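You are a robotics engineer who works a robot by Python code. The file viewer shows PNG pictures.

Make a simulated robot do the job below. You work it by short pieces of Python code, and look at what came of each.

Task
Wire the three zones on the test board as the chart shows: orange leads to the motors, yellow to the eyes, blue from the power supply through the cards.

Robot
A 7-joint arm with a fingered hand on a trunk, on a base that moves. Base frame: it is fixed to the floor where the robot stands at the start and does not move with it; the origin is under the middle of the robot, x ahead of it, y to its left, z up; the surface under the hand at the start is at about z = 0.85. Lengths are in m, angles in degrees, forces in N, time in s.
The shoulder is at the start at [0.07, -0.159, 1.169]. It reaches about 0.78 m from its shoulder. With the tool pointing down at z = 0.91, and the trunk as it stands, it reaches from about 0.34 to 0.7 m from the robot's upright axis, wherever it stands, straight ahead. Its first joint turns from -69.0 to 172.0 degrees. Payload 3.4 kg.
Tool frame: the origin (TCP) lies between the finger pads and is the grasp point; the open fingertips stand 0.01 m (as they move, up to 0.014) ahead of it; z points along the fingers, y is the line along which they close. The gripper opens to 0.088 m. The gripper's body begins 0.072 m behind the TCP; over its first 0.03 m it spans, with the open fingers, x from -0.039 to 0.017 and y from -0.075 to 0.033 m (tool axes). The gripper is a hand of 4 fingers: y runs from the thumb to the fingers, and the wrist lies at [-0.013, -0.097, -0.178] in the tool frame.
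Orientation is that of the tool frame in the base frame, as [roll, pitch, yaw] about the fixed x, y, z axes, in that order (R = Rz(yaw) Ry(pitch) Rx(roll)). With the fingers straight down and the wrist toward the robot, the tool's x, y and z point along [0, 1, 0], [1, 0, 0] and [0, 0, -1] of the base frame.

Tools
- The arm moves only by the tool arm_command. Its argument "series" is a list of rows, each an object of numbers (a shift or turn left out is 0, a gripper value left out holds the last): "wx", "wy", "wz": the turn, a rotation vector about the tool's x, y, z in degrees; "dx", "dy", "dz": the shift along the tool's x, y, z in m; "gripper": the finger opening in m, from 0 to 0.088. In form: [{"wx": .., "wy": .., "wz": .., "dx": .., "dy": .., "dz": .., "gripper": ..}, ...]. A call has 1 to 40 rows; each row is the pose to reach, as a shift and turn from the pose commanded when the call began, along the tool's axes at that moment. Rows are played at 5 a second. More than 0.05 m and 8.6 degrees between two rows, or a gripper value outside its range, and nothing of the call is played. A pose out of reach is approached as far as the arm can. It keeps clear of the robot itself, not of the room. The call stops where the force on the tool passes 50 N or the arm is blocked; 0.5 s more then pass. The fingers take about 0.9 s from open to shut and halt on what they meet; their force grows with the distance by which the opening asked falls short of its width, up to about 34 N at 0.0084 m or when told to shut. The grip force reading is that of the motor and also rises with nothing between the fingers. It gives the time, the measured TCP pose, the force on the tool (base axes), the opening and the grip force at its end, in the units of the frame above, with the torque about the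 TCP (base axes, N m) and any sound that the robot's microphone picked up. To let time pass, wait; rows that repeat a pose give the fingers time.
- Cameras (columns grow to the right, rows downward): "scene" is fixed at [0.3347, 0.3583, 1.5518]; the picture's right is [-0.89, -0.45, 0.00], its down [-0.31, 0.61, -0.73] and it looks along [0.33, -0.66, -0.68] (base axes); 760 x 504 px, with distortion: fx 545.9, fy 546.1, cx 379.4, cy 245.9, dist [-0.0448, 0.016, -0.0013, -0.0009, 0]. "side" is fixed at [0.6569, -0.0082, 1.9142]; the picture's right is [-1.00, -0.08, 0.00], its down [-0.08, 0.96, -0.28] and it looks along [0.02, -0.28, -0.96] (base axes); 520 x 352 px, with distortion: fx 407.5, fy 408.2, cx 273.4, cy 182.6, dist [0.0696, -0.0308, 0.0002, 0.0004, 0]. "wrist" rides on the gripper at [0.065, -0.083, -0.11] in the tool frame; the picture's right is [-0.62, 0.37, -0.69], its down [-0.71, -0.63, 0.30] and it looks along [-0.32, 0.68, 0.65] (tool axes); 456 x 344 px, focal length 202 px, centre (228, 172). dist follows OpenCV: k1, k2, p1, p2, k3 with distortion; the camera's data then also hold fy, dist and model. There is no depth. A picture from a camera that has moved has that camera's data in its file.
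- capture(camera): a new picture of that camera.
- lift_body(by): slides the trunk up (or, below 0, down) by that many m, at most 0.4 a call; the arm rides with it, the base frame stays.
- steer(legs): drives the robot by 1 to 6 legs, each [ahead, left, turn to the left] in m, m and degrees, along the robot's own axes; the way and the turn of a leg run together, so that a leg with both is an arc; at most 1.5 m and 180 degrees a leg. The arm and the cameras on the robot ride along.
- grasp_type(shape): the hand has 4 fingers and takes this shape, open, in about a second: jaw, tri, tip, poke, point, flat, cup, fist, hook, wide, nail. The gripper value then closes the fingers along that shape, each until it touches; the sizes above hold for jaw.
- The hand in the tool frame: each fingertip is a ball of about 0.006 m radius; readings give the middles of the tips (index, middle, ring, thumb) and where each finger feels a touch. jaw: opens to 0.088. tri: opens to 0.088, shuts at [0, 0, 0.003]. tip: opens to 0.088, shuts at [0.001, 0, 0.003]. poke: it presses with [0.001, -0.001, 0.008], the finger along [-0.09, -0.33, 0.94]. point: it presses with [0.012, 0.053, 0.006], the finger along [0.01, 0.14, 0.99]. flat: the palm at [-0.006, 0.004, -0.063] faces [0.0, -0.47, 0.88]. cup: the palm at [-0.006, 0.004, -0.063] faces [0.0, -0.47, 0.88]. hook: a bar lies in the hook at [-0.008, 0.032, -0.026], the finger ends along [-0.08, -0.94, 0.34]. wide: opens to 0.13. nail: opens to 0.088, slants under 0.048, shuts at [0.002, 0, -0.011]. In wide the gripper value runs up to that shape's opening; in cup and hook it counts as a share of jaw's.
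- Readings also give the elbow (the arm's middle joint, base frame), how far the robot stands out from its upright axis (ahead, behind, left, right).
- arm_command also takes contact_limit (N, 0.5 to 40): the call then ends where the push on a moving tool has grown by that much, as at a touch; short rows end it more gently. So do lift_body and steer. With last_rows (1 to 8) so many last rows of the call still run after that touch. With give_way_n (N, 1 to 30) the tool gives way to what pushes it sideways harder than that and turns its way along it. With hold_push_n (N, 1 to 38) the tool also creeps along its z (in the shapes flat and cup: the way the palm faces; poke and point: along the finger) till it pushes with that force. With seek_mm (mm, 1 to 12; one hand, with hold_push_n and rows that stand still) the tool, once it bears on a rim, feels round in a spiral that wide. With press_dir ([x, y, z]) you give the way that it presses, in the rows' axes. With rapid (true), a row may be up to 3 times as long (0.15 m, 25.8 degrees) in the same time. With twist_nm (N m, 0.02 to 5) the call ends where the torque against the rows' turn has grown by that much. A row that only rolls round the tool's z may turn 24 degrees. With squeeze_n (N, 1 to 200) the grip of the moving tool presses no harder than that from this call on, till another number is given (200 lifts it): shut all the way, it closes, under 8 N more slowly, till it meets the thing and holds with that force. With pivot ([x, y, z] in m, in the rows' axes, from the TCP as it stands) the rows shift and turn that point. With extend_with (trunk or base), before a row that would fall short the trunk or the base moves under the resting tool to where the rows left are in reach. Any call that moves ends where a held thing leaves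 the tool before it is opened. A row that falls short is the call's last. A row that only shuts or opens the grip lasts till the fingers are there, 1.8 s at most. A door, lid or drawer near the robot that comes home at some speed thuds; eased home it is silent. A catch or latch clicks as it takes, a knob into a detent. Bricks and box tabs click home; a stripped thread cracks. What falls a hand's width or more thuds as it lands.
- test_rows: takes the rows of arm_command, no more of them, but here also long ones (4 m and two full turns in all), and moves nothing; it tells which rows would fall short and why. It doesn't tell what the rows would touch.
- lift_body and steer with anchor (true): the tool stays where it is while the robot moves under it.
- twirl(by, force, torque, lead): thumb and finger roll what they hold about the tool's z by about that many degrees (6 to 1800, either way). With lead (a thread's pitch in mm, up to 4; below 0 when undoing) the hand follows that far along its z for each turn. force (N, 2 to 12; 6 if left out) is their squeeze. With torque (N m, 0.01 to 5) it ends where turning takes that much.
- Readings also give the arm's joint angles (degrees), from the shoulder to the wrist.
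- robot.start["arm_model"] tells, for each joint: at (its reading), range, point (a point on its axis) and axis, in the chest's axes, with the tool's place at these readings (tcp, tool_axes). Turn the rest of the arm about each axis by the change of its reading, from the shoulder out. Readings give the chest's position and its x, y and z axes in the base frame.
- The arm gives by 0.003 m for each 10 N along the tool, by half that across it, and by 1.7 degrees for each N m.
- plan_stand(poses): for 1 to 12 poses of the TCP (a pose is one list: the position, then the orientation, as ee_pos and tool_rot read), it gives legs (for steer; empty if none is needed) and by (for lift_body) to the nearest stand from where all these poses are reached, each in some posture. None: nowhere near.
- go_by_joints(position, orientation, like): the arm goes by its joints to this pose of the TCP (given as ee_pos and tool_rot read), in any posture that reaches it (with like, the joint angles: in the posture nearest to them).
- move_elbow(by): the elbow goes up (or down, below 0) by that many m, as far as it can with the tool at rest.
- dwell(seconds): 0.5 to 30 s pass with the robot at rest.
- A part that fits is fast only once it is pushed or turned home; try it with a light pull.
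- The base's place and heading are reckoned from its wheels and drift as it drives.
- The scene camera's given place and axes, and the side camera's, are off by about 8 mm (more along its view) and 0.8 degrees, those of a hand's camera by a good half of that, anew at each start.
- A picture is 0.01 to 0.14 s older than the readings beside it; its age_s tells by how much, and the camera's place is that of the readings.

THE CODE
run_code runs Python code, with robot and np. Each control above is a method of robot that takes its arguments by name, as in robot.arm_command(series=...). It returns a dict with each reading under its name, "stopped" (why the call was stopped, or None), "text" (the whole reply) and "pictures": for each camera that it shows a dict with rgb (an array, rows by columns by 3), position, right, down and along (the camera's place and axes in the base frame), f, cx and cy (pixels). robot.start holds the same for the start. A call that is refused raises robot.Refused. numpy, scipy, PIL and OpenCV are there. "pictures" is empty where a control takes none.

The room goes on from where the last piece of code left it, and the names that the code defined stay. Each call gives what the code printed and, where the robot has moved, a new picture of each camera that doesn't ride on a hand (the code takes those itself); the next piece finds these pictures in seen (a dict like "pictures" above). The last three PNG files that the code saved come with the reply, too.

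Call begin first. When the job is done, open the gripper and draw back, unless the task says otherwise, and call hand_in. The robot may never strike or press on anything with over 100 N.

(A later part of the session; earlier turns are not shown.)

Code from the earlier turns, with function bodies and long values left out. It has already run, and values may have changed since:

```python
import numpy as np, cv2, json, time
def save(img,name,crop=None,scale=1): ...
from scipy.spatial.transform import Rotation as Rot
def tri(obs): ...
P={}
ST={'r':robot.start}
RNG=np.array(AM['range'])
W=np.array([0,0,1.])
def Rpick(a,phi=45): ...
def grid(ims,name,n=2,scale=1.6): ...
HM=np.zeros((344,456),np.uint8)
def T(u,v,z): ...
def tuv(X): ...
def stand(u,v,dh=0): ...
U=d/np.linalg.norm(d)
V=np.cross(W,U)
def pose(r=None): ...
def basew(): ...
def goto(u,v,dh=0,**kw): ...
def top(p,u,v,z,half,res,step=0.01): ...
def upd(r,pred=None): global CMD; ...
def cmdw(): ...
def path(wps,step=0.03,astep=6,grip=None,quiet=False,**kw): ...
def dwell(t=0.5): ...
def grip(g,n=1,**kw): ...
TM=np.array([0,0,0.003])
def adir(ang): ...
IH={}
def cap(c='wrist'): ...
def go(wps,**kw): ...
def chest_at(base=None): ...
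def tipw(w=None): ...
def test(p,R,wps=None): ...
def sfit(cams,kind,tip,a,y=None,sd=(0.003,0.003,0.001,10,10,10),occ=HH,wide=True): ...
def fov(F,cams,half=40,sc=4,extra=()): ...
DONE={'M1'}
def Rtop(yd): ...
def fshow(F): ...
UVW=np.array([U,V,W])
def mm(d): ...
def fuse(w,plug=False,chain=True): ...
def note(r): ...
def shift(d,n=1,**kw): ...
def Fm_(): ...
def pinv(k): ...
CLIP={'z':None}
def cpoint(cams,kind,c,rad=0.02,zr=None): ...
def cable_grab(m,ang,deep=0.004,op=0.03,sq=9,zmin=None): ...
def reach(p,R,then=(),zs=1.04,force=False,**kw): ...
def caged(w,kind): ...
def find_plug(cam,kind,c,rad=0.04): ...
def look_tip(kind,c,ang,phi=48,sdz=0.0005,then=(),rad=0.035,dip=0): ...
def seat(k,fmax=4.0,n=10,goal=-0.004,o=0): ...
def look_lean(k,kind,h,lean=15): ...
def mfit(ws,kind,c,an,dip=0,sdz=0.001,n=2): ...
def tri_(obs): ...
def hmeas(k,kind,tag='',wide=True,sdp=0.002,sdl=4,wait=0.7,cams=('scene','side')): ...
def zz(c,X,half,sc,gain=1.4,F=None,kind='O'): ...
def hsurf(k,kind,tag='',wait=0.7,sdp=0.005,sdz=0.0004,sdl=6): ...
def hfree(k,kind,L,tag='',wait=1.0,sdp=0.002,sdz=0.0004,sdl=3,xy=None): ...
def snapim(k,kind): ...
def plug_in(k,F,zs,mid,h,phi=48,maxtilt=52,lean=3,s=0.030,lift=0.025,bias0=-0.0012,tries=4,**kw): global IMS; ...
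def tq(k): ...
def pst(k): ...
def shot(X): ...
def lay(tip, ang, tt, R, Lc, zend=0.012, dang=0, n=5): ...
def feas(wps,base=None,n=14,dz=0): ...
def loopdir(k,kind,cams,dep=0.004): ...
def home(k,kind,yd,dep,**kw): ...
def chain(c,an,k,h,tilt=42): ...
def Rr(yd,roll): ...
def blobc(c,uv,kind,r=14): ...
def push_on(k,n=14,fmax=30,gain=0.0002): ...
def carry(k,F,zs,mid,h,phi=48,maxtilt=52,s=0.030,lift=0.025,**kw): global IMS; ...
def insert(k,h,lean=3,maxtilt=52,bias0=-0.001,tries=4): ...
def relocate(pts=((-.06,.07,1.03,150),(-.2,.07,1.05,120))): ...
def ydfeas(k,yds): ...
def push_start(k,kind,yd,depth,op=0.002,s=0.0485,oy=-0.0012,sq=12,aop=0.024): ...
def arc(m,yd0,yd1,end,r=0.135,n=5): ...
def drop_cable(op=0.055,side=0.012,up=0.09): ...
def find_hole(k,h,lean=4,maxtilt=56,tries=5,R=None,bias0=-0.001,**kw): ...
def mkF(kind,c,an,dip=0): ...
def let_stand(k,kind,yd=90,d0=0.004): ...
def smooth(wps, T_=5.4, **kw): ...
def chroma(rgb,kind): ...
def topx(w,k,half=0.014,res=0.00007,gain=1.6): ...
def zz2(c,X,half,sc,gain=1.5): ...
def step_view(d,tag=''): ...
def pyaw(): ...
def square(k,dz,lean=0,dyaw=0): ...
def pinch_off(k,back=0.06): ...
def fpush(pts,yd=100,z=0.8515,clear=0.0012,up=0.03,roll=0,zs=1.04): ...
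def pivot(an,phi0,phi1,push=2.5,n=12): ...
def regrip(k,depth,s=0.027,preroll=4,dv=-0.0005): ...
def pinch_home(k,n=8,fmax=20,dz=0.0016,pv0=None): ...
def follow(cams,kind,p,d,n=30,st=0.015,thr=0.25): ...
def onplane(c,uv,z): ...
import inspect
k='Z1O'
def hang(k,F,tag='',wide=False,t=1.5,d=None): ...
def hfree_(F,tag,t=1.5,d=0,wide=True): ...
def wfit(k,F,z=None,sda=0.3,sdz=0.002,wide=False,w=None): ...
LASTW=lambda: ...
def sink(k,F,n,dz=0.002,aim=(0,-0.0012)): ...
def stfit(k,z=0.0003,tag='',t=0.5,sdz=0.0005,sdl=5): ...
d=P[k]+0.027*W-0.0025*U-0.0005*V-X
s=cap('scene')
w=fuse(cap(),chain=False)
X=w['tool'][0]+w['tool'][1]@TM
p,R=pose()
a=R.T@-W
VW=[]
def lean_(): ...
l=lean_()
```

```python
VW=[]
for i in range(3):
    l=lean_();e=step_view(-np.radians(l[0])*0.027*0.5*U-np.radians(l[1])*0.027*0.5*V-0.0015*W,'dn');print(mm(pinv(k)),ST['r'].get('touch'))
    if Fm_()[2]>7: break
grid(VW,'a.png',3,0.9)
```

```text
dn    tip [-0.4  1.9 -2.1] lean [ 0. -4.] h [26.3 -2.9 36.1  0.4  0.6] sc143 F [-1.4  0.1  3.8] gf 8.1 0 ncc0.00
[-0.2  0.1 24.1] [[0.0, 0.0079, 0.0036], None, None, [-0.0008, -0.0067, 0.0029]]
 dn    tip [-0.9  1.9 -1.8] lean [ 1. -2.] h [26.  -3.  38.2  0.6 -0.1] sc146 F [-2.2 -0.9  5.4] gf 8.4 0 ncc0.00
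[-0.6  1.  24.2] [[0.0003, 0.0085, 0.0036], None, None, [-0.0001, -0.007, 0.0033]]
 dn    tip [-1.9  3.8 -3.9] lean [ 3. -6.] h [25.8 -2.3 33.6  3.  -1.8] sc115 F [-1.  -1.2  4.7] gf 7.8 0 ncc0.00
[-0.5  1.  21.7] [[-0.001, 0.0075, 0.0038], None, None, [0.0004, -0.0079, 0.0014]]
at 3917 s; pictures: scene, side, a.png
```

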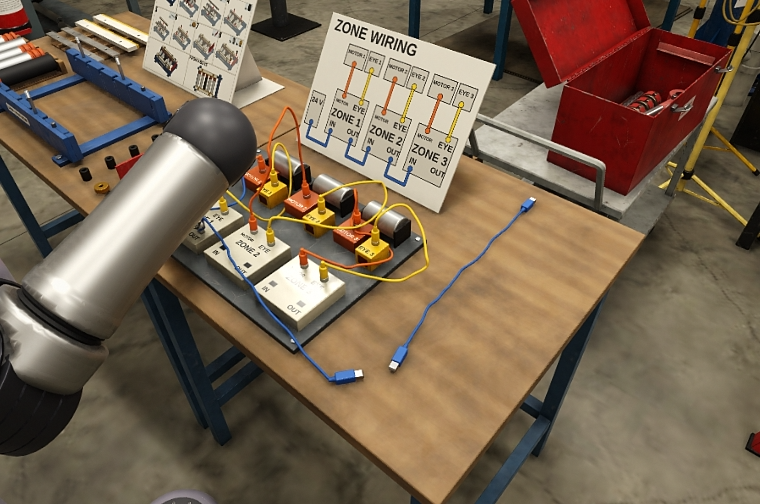

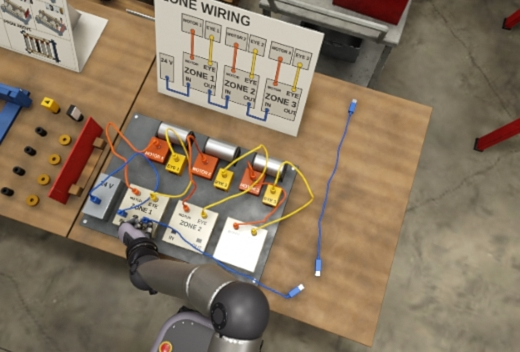

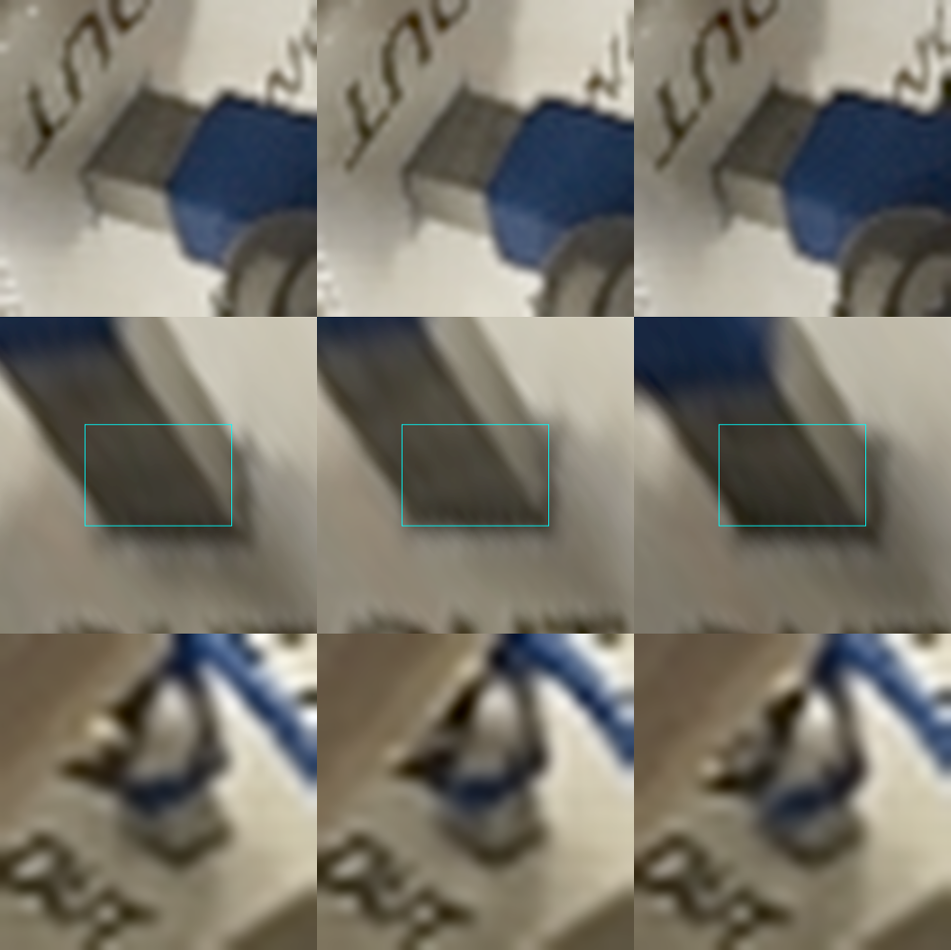

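```python
VW=[]
shift(0.0015*W-0.0008*V+0.0005*U,2);note(dwell(.5));print(np.round(Fm_(),1));note(grip(0.021,2))
note(dwell(.5));w=fuse(cap(),chain=False);print(w['ks']);CLIP['z']=P[k][2]
try: F=sfit([w],'B',P[k]-0.004*W,-W,U,sd=(.001,.001,.002,2,2,1),occ=HM,wide=True)
finally: CLIP['z']=None
X=w['tool'][0]+w['tool'][1]@TM;print('tip',mm(F['tip']-P[k]),np.round(-np.degrees(UVW[:2]@F['a']),1),'sc',F['sc'],'pinch',mm(X-P[k]))
grid([cv2.resize(fov(F,[w],45,5),(450,450)),cv2.resize(topx(w,k),(450,450))],'a.png',2,1)
```

```text
[-1.7  0.   2.8]
[]
tip [-0.4 -0.2 -4.2] [-1.4 -0.3] sc 130.85031981186913 pinch [ 0.  -2.7 21.5]
at 3920 s; pictures: scene, side, a.png
```

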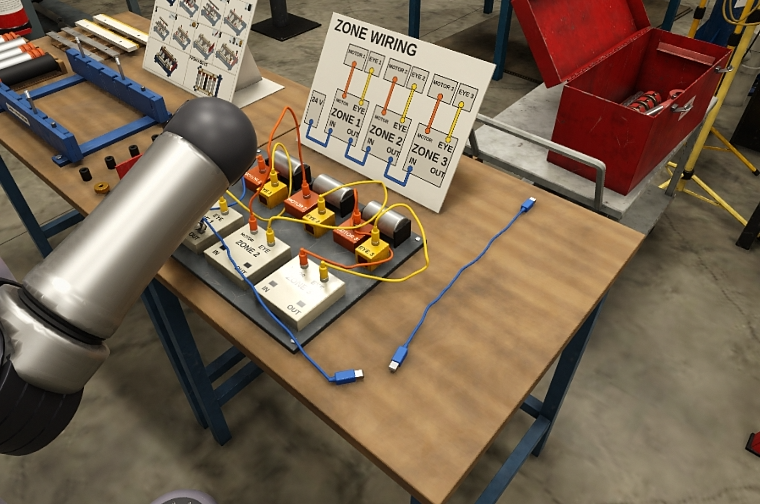

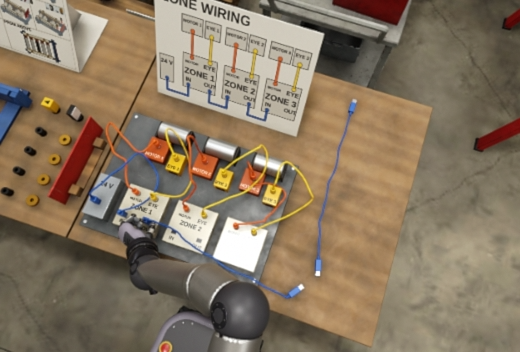

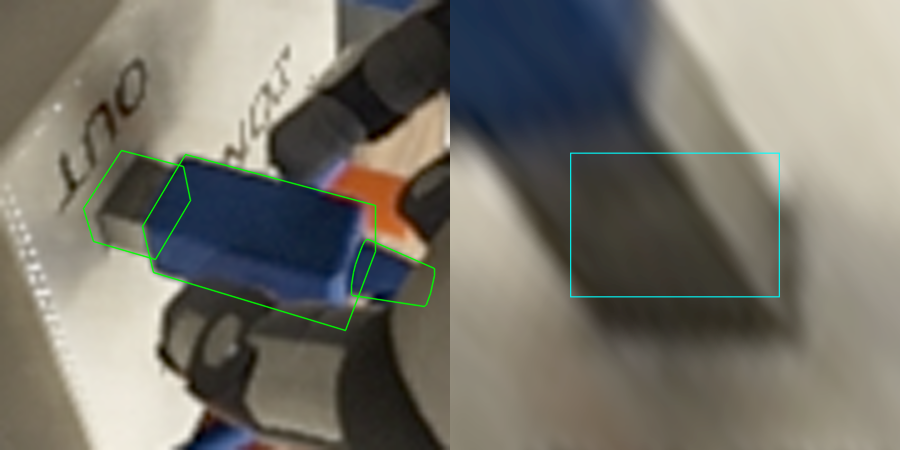

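```python
VW=[]
regrip(k,0.0042,dv=-0.0007);e=step_view(np.zeros(3),'grip');print(mm(pinv(k)))
ok=pinch_home(k,5,19);print(ok)
grid(VW,'a.png',len(VW),0.7)
```

```text
F [ 0.3 -0.1  0.4] [[-0.7, 9.1, 3.4], None, None, [1.4, -6.8, 3.3]]
 grip  tip [-1.4  0.9 -4.2] lean [ 2. -5.] h [27.1  0.3 34.8 -2.  -0.6] sc88 F [ 0.2 -0.1  0.4] gf 6.0 0 ncc0.00
[-0.5 -1.5 22.8]
 push  tip [-2.4  2.2 -2.7] lean [ 2. -7.] h [26.3 -0.2 33.3 -2.3 -1. ] sc80 F [-0.4  0.1  3.2] gf 8.1 0 ncc0.00
    pin [-1.6 -0.8 23.4] [[0, 9, 3], None, None, [0, -6, 2]]
 push  tip [-1.1  0.7 -3.9] lean [-0. -2.] h [26.5 -0.5 37.6 -4.1 -1. ] sc79 F [-1.  -0.4  4.4] gf 7.9 0 ncc0.00
    pin [-1.2 -0.4 22.6] [[0, 9, 3], None, None, [0, -6, 2]]
 push  tip [-0.8  0.7 -5.3] lean [-0. -3.] h [26.1 -0.6 37.6 -4.1 -0. ] sc74 F [-1.5 -0.   6.2] gf 11.4 0 ncc0.00
    pin [-0.9 -0.4 20.7] [[1, 9, 2], None, None, [0, -5, 2]]
 push  tip [-0.2  0.2 -5.4] lean [ 0. -2.] h [25.5 -0.3 38.3 -3.9 -0.5] sc69 F [-0.8 -0.4  8.4] gf 12.8 0 ncc0.00
    pin [-0.2 -0.7 20.1] [[0, 9, 3], None, None, [0, -6, 1]]
 push  tip [-0.5 -0.3 -6.9] lean [ 0. -3.] h [25.2  0.1 37.3 -4.  -0.4] sc60 F [-0.5 -0.2 10.3] gf 14.1 0 ncc0.00
    pin [-0.4 -1.5 18.3] [[0, 9, 3], None, None, [0, -6, 2]]
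False
at 3931 s; pictures: scene, side, a.png
```

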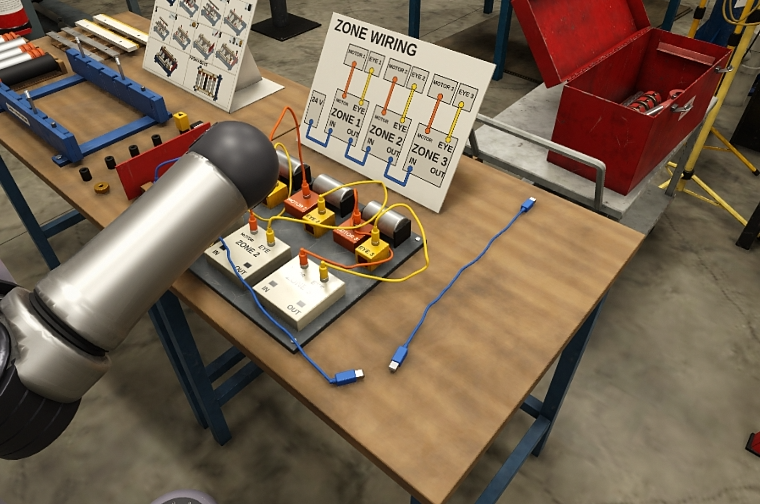

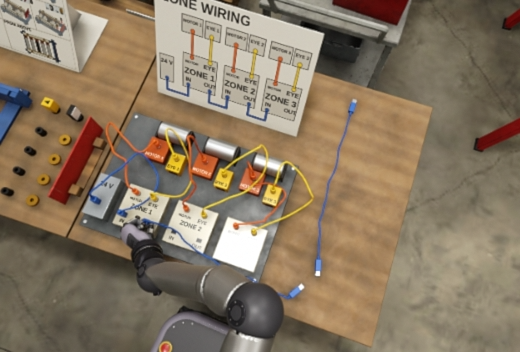

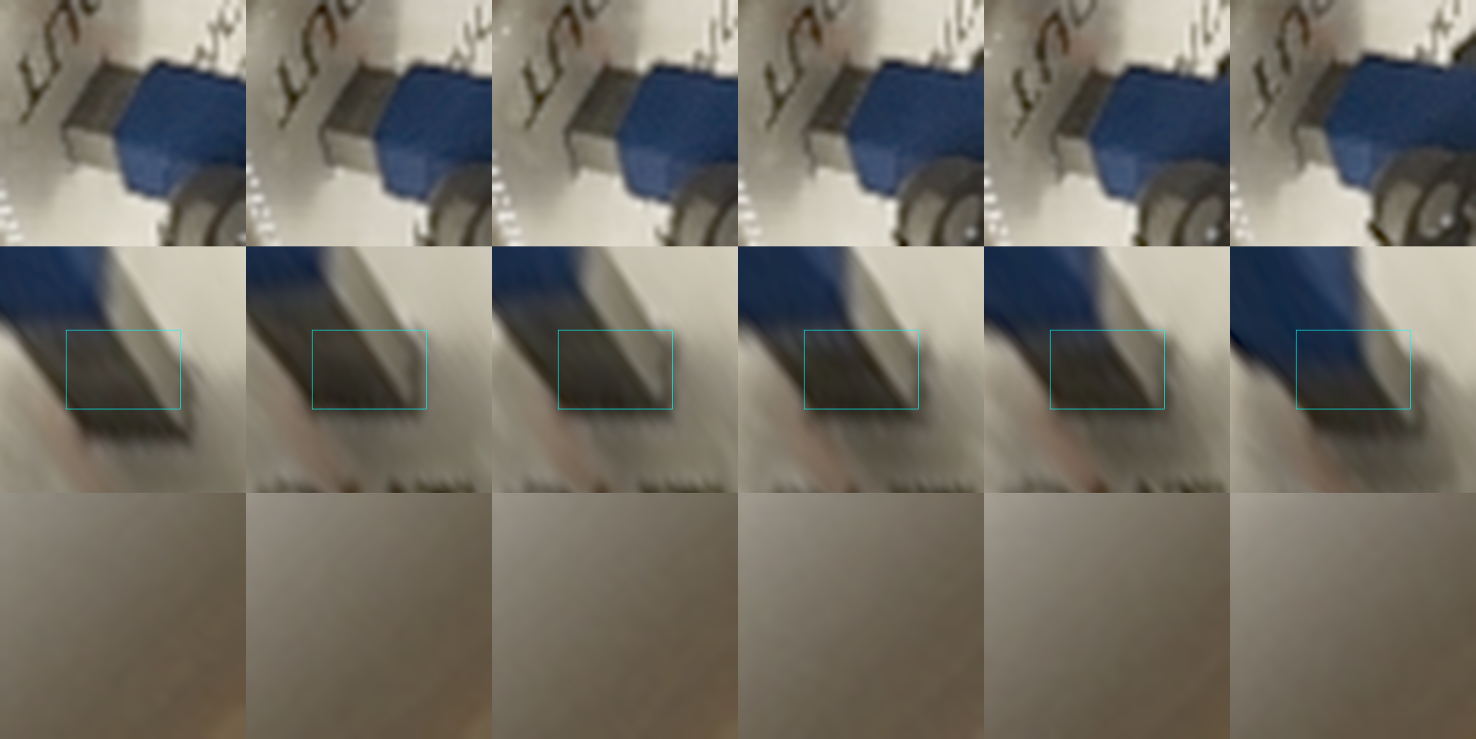

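```python
VW=[]
ok=pinch_home(k,5,21,pv0=UVW.T@np.array([-0.0003,-0.001,0]));print(ok)
grid([v[:352] for v in VW],'a.png',len(VW),0.9)
```

```text
push  tip [-0.4  0.2 -6.7] lean [ 0. -5.] h [25.2  0.3 35.  -4.1 -0.3] sc60 F [-0.6  0.4 12.9] gf 17.1 0 ncc0.00
    pin [-0.4 -2.1 18.4] [[1, 10, 3], None, None, [0, -6, 2]]
   HEARD snap
 push  tip [ -0.5   2.  -10.5] lean [ 1. -9.] h [25.4  0.8 30.9 -3.5 -0.1] sc49 F [-0.   0.3  8.9] gf 20.1 0 ncc0.00
    pin [-0.2 -2.1 14.6] [[0, 9, 2], None, None, [1, -6, 1]]
SNAP
True
at 3935 s; pictures: scene, side, a.png
```

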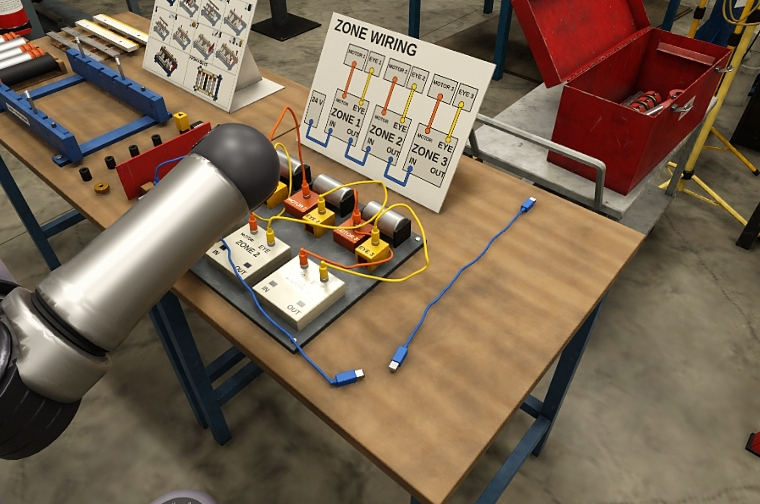

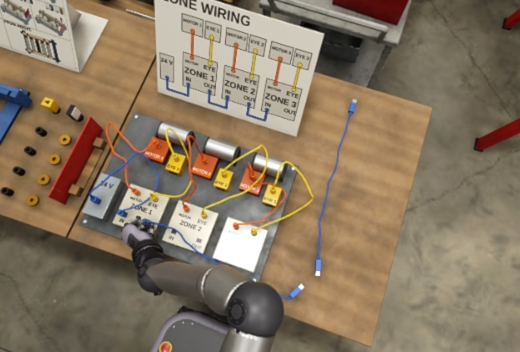

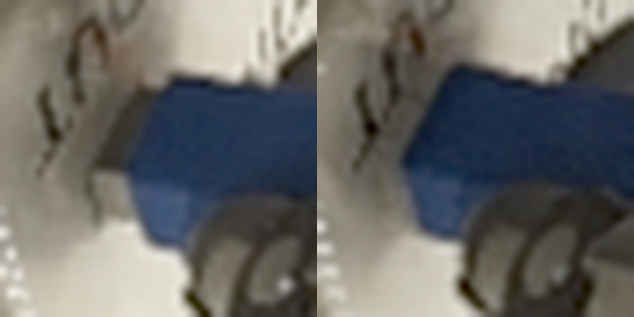

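```python
ims=pinch_off(k);grid(ims,'a.png',2,1);print(sorted(DONE))
shift(0.06*W,4);note(dwell(0.5));sd_=cap('side');s=cap('scene');save(top(sd_,-.08,.10,.87,(0.33,0.2),0.0006,0.05),'c.png')
```

```text
pull [-0.6  0.7 -1.9] z 20.7 True
['E1', 'E2', 'E3', 'M1', 'M2', 'M3', 'PS', 'Z1E', 'Z1I', 'Z1M', 'Z1O', 'Z2E', 'Z2M', 'Z3E', 'Z3M']
at 3949 s; pictures: scene, side, a.png, c.png
```

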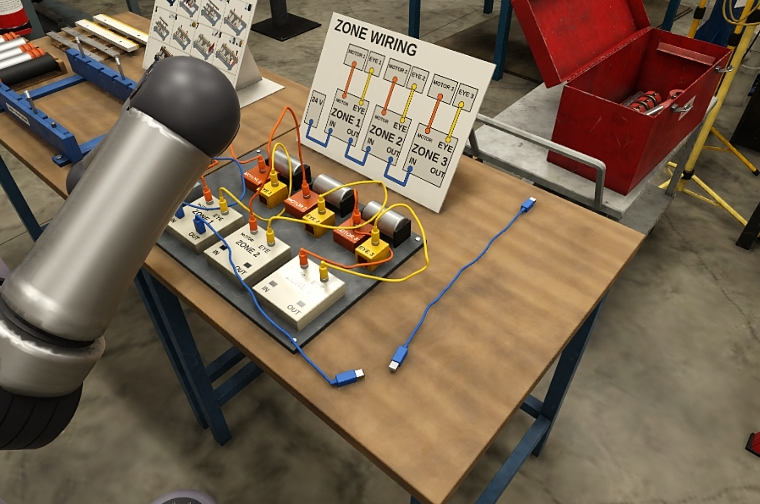

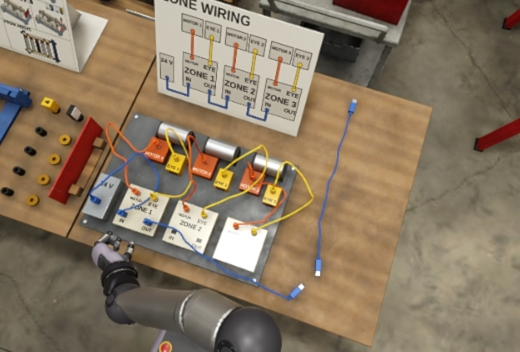

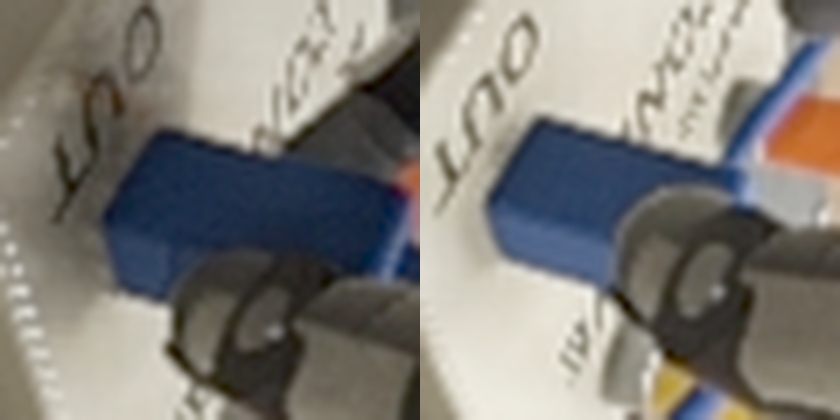

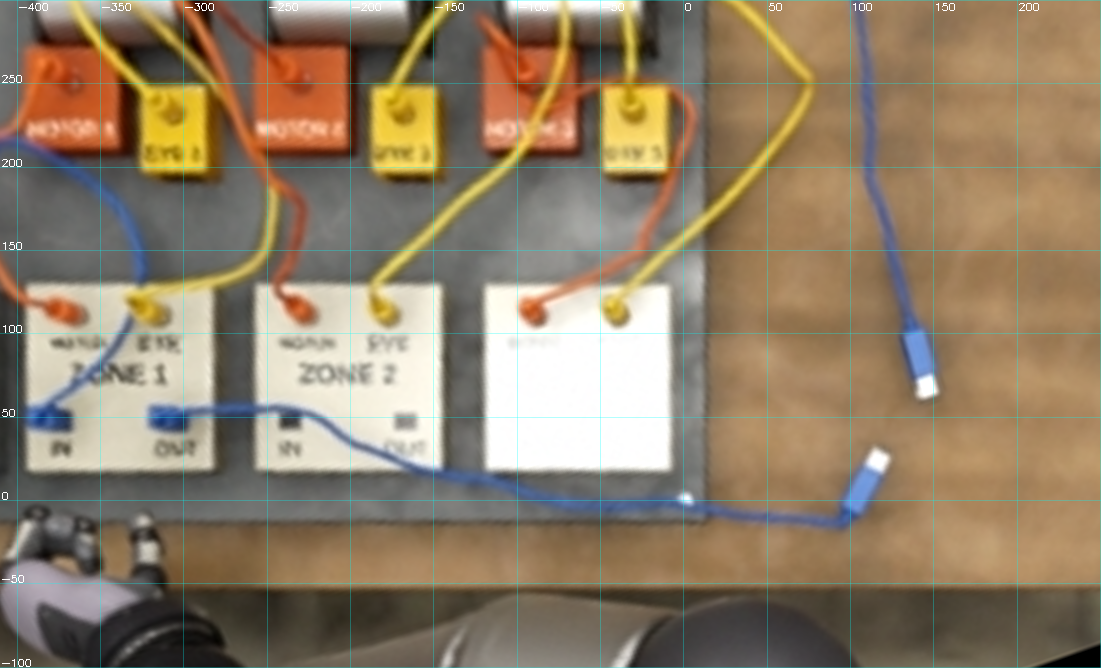

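```python
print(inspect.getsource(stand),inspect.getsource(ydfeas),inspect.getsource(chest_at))
b=basew();print(tuv([b[0],b[1],0]),b[2],ST['r']['joint angles'])
for bu,bv in((-.125,-.39),(-.2,-.40),(-.125,-.45),(-.2,-.45),(-.05,-.42)):
    B=stand(bu,bv)
    o1=feas([(T(.03,-.01,.92),Rtop(90)),(T(.03,-.01,.86),Rtop(90)),(T(.02,-.01,.98),Rtop(90)),(T(-.05,-.03,.99),Rtop(150)),(T(-.13,-.02,.98),Rtop(190)),(T(-.085,-.03,.905),Rtop(190))],B)
    o2=[round(feas(chain((-.126,.04,.897),an,'Z2I',90),B)[0]) for an in(-180,-165,-150)]
    print(bu,bv,round(o1[0]),o2)
```

```text
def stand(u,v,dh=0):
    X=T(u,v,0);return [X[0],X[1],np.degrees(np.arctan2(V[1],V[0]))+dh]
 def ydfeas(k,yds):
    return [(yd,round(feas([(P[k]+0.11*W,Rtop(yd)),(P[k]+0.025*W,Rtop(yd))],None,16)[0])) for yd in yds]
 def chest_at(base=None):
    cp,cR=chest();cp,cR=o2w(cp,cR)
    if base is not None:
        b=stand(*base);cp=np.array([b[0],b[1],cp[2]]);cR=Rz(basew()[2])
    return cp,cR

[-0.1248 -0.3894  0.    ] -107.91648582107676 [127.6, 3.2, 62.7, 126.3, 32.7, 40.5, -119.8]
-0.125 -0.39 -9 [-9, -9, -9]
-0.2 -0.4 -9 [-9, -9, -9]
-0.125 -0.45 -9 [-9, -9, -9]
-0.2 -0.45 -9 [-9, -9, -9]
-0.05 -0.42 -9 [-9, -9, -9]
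at 3949 s; pictures: none, as the robot has not moved
```

```python
for B in((-.125,-.39),(-.2,-.40),(-.125,-.45),(-.2,-.45),(-.05,-.42)):
    o1=feas([(T(.03,-.01,.92),Rtop(90)),(T(.03,-.01,.86),Rtop(90)),(T(.02,-.01,.98),Rtop(90)),(T(-.05,-.03,.99),Rtop(150)),(T(-.13,-.02,.98),Rtop(190)),(T(-.085,-.03,.905),Rtop(190))],B)
    o2=[round(feas(chain((-.126,.04,.897),an,'Z2I',90),B)[0]) for an in(-180,-165,-150)]
    print(B,round(o1[0]),o2)
```

```text
(-0.125, -0.39) -9 [15, 21, 21]
(-0.2, -0.4) 3 [16, 16, 16]
(-0.125, -0.45) 11 [25, 24, 19]
(-0.2, -0.45) 9 [27, 27, 27]
(-0.05, -0.42) 7 [22, 17, 14]
at 3949 s; pictures: none, as the robot has not moved
```

```python
go([(T(-.27,-.03,1.04),Rpick(adir(-120),-15)),(T(-.22,0.03,1.06),Rtop(120))],quiet=True)
goto(-.135,-.45);relocate(((-.2,.05,1.04,120),(-.08,.03,1.02,120)))
upd(robot.grasp_type(shape='tri'));grip(0.022,2)
reach(T(.03,-.01,.93),Rtop(90),[(T(.03,-.01,.86),Rtop(90)),(T(.02,-.01,.98),Rtop(90)),(T(-.05,-.03,.99),Rtop(150)),(T(-.13,-.02,.98),Rtop(190)),(T(-.085,-.03,.905),Rtop(190))]);dwell(0.5)
w=fuse(cap(),chain=False);s=cap('scene');print(w['ks'])
for u in(.02,.03,.045,.06): cpoint([w,sd_,s],'B',(u,-.01,.86),0.007,zr=(.85,.875))
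save(w['rgb'],'a.png',scale=2)
```

```text
base [-0.135  -0.4494  0.    ] -107.71648582107676 None
reloc 6 rms 0.25 d [ 1.2 -1.   0.3] dyaw 0.12
base [-0.1327 -0.4504  0.    ] -107.59881685980798
['Z3I', 'Z3O']
cable at [ 0.0182 -0.0059  0.8676] ang 1 slope -33 spread [0.7 3.2 3.9] max 1.04
cable at [ 0.0245 -0.0072  0.8667] ang 73 slope -71 spread [0.6 1.6 3.3] max 0.96
cable at [ 0.0504 -0.0103  0.8639] ang 83 slope -72 spread [0.7 1.  3.7] max 0.89
cable at [ 0.0531 -0.01    0.8627] ang 88 slope -72 spread [0.4 0.7 3.5] max 0.85
at 3963 s; pictures: scene, side, a.png
```

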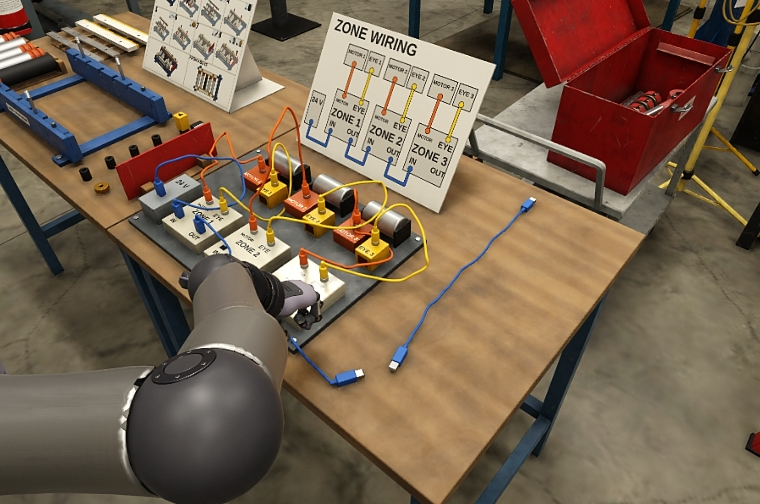

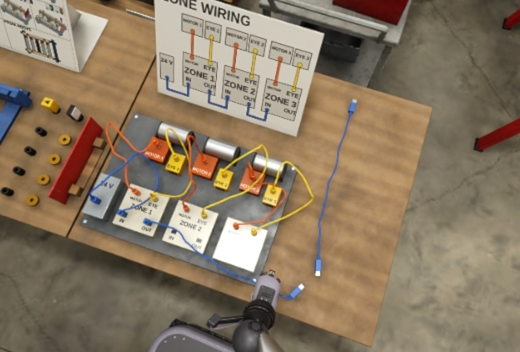

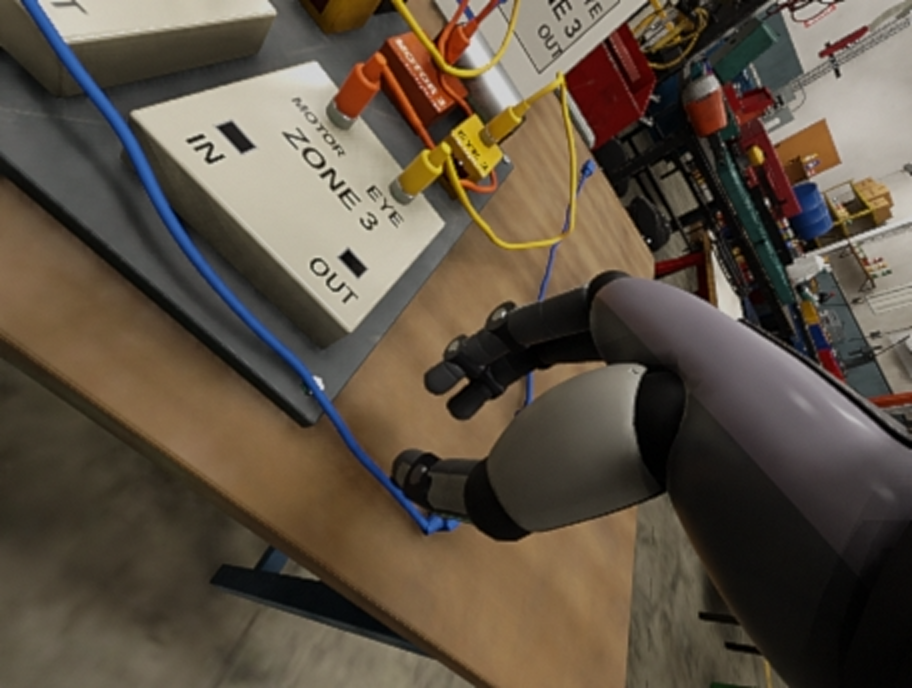

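```python
R,w=cable_grab((.042,-.0092,.8645),85,deep=0.0028,op=0.02,sq=8)
r=path([(T(.04,-.008,.89),R)],step=0.008,contact_limit=2.5,quiet=True);note(dwell(0.5));w=cap();print(caged(w,'B'),np.round(Fm_(),1))
save(w['rgb'],'a.png',scale=2)
```

```text
grab [ 0.0416 -0.0109  0.86  ] [None, [-0.0097, 0.0017, 0.0121], None, None] 0.0
119 [-0.   0.  -0.7]
at 3970 s; pictures: scene, side, a.png
```

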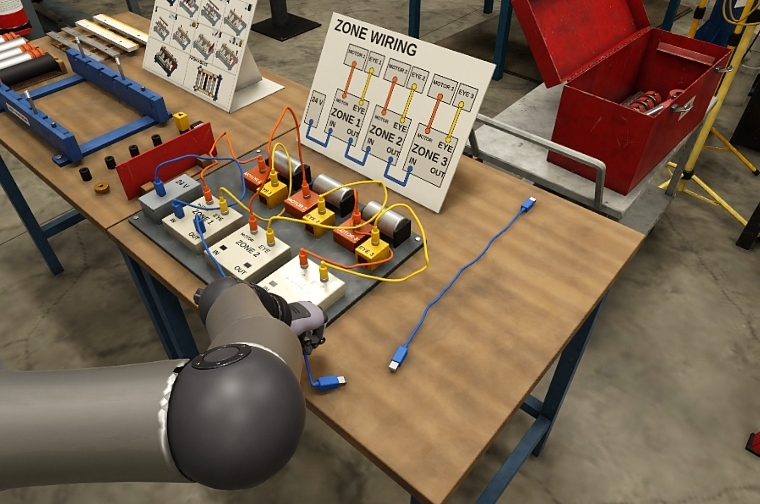

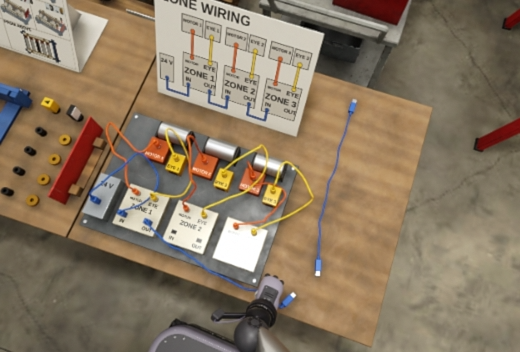

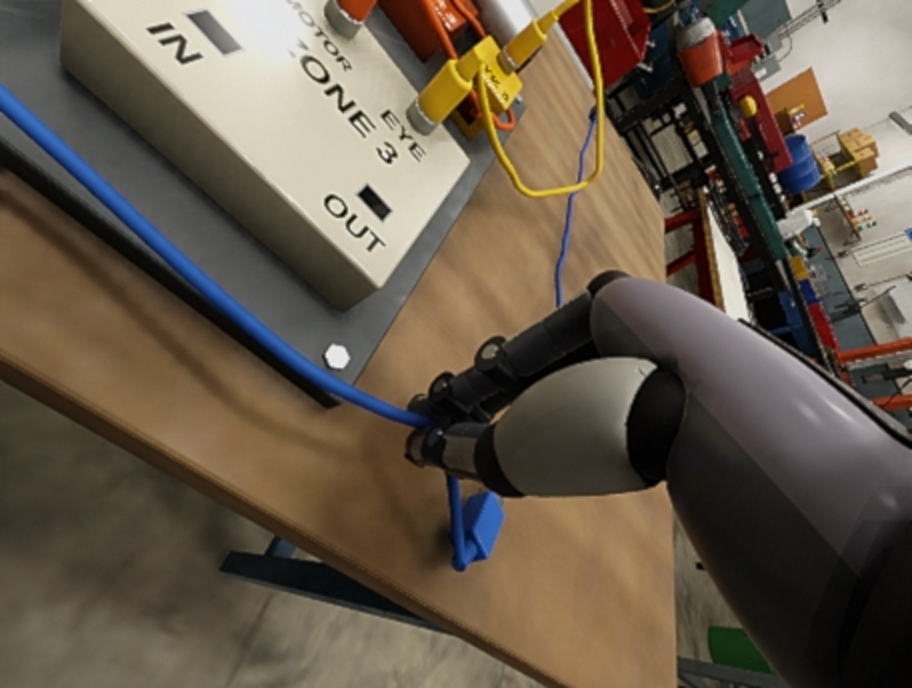

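```python
r=path([(T(.035,-.005,.93),R),(T(.015,-.005,.985),R)],step=0.012,contact_limit=2.5,quiet=True);print(r['stopped'])
r=smooth([(T(-.05,-.01,.99),Rtop(140)),(T(-.12,-.005,.99),Rtop(180))],6);note(dwell(2));w=fuse(cap(),chain=False);s=cap('scene');print(caged(w,'B'),np.round(Fm_(),1),ST['r']['joint angles'])
save(w['rgb'],'a.png',scale=2);save(s['rgb'],'b.png',crop=(100,150,460,400),scale=3)
```

```text
None
100 [-0.1  0.1 -0.2] [145.0, -2.4, 12.6, 103.9, 46.4, -45.5, -115.8]
at 3984 s; pictures: scene, side, a.png, b.png
```

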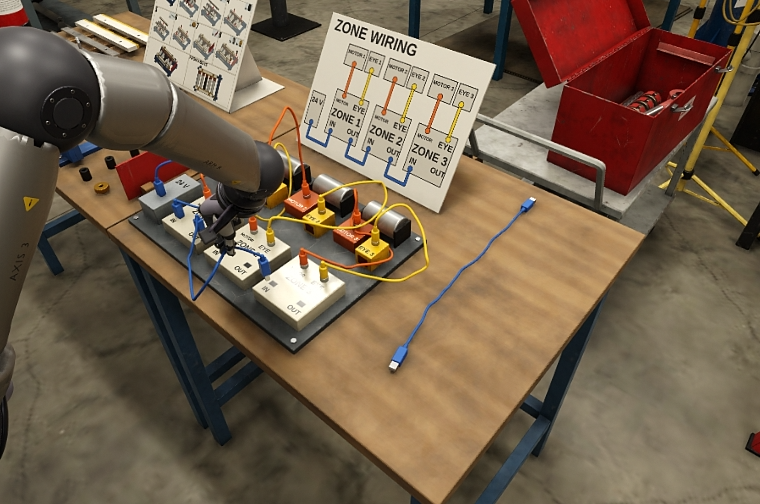

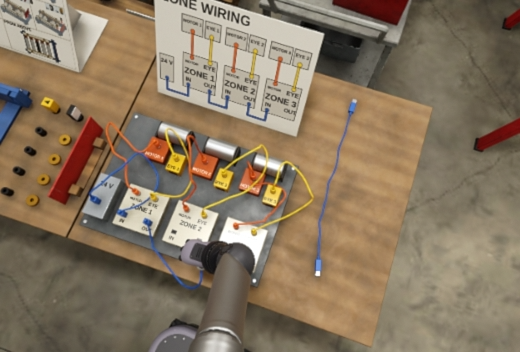

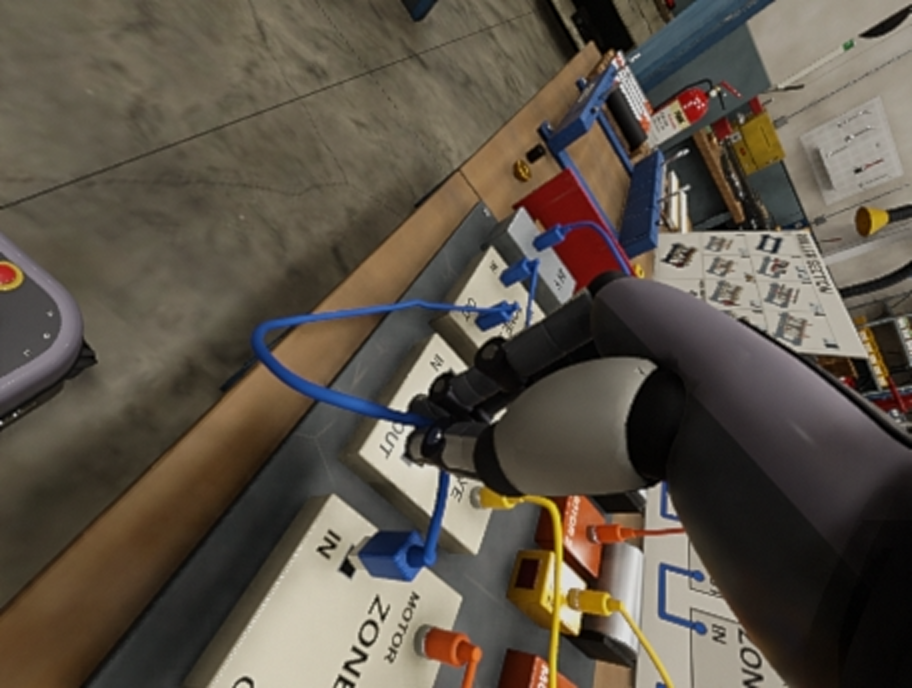

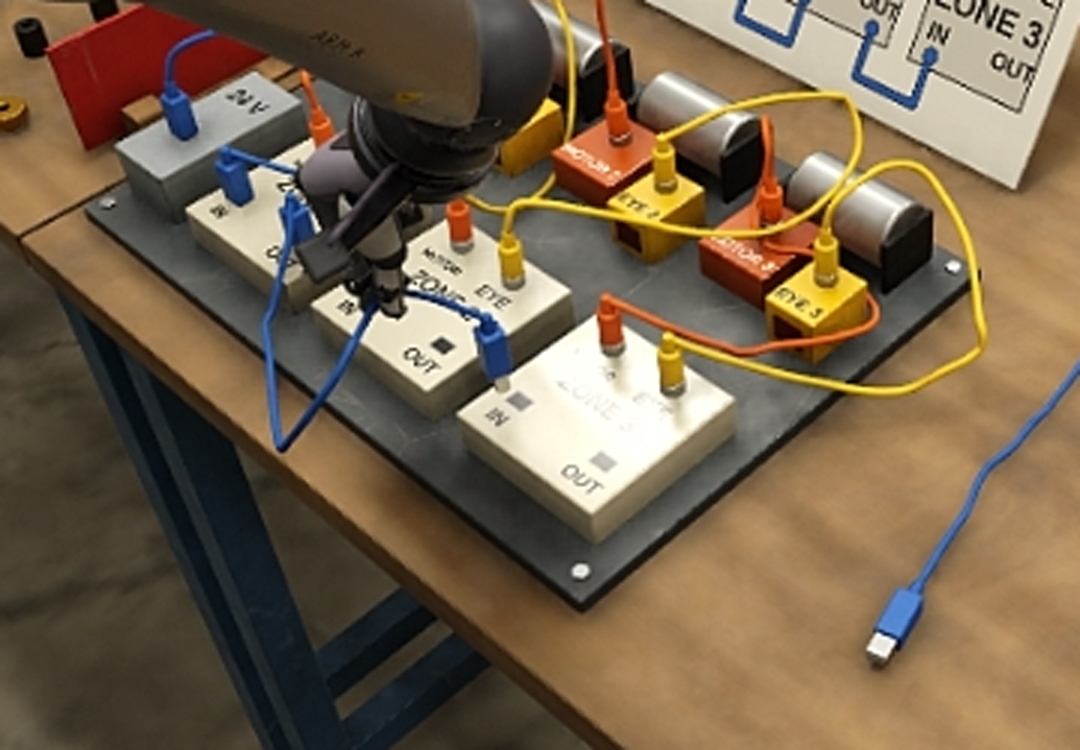

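```python
X,e=tri([(w,(215,277)),(s,(100+484/3,150+316/3))]);print(tuv(X),e)
F=sfit([w,s],'B',X-0.048*W,-W,U,sd=(.004,.004,.003,4,4,40),occ=HM);fshow(F);print(tuv(F['tip']),mm(F['tip']-pose()[0]))
save(fov(F,[w,s],30,6),'a.png');print(RNG)
for yd in(200,215,230,245):
    print(yd,test(None,None,[(T(-.13,-.01,.99),Rtop((180+yd)/2)),(T(-.14,-.015,.97),Rtop(yd)),(T(-.09,-.015,.905),Rtop(yd))])[:100])
```

```text
[-0.0947  0.0349  0.9636] [array([0.3, 0.1]), array([-0. ,  0.1])]
B centre [-0.0935  0.0342  0.9394] ang/dip [134.3  89.2] y [ 0.97 -0.25 -0.01] sc 353 sg [0.3 0.4 0.6 0.6 0.6 1.9]
[-0.0937  0.0344  0.9144] [ 26.9  38.5 -76.5]
[[ -66.  170.]
 [ -23.  147.]
 [-147.  147.]
 [   2.  144.]
 [-164.  164.]
 [-115.  115.]
 [-172.  172.]]
200 every row is in reach
215 every row is in reach
230 every row is in reach
245 every row is in reach
at 3984 s; pictures: scene, side, a.png
```

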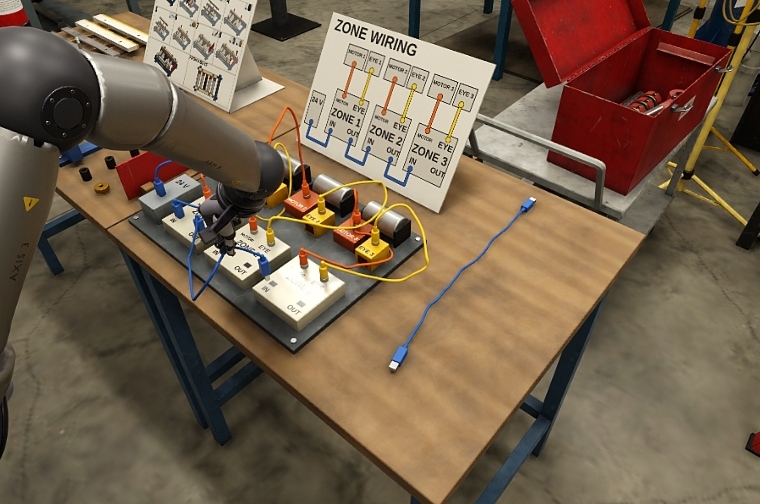

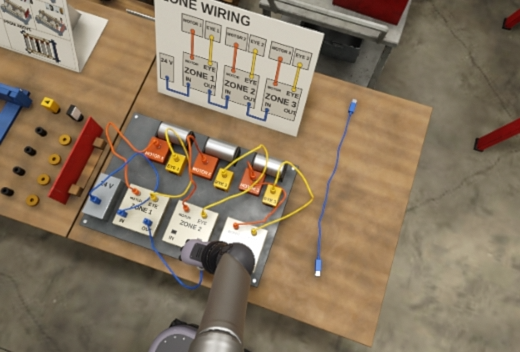

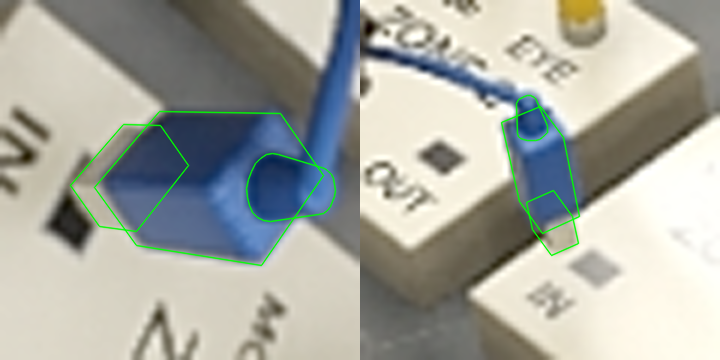

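```python
VW=[]
o=F['tip']-pose()[0];Rz_=Rot.from_rotvec(W*np.radians(70)).as_matrix();o2=Rz_@o;tgt=T(-.158,.035,.91)
wps=[]
for f in np.linspace(0,1,6)[1:]:
    Rk=Rot.from_rotvec(W*np.radians(70*f)).as_matrix();wps.append((F['tip']+(tgt-F['tip'])*f-Rk@o,Rtop(180+70*f)))
r=smooth(wps,7);print(ST['r']['joint angles'])
F=hfree_(dict(F,tip=tgt,y=Rz_@F['y']),'over',2)
w=cap();s=cap('scene');grid(VW,'a.png',1,1);save(w['rgb'],'b.png',scale=2)
```

```text
[126.9, -9.1, 21.3, 70.9, 11.4, -85.6, -143.3]
over tip [-0.1591  0.0367  0.9078] lean [-4.   0.8] yaw 69.7 sc 373 F [ 0.1 -0.1 -0.2]
at 3993 s; pictures: scene, side, a.png, b.png
```

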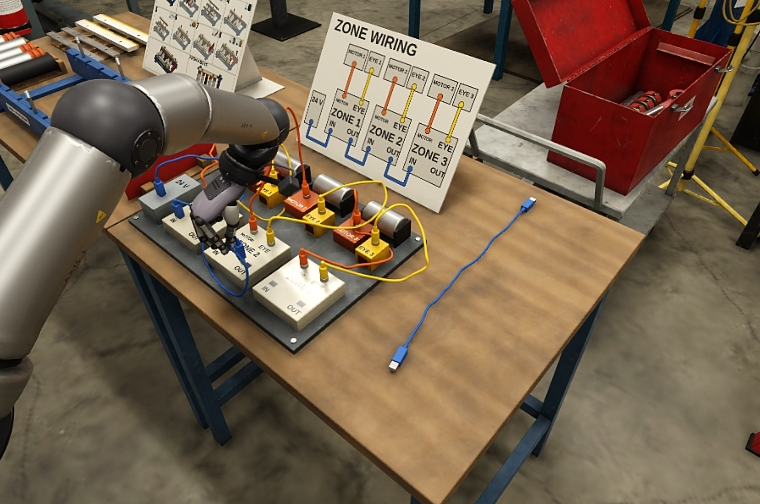

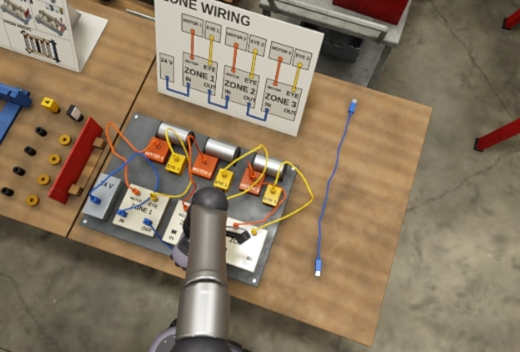

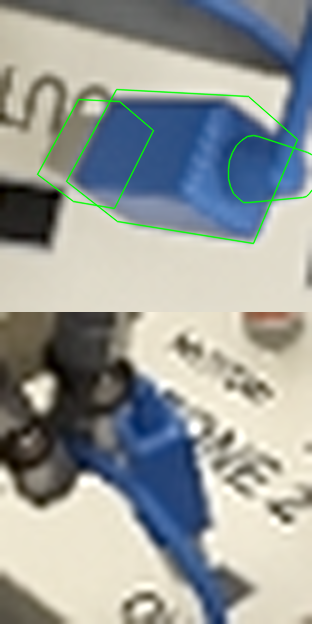

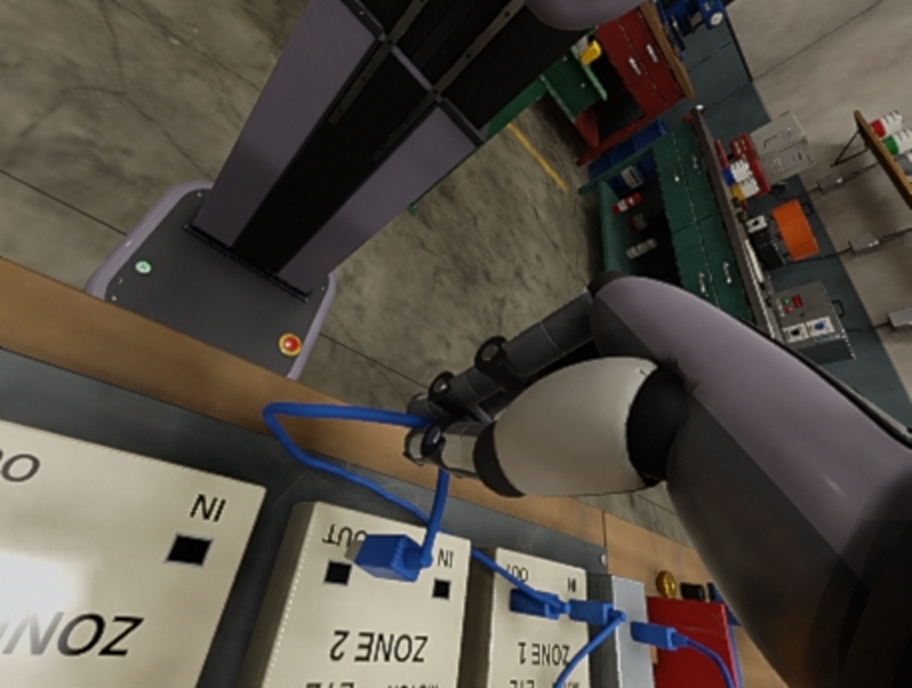

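```python
VW=[]
p0,R=cmdw();h=adir(8);p0=p0+0.001*U-0.002*V
def laypt(al,sag):
    a=np.radians(al);q=p0+h*(0.05*np.sin(a)+0.004*(1-np.cos(a)))+(0.002*U-0.003*V)*min(al/20,1);q[2]=.8912+.05*np.cos(a)+.0045*np.sin(a)+sag;return q
q=p0.copy();q[2]=.968
path([(q,R),(laypt(8,.021),R),(laypt(20,.016),R),(laypt(40,.014),R)],step=0.003,quiet=True)
F=hfree_(dict(F,tip=T(-.156,.035,.896),a=-W*np.cos(.7)-h*np.sin(.7),y=adir(95)),'40',0.5)
grid(VW,'a.png',1,1);save(cap()['rgb'],'b.png',scale=2)
```

```text
40 tip [-0.1555  0.0388  0.8962] lean [40.5  5.1] yaw -85.7 sc 170 F [-0.2 -0.  -0.2]
at 3999 s; pictures: scene, side, a.png, b.png
```

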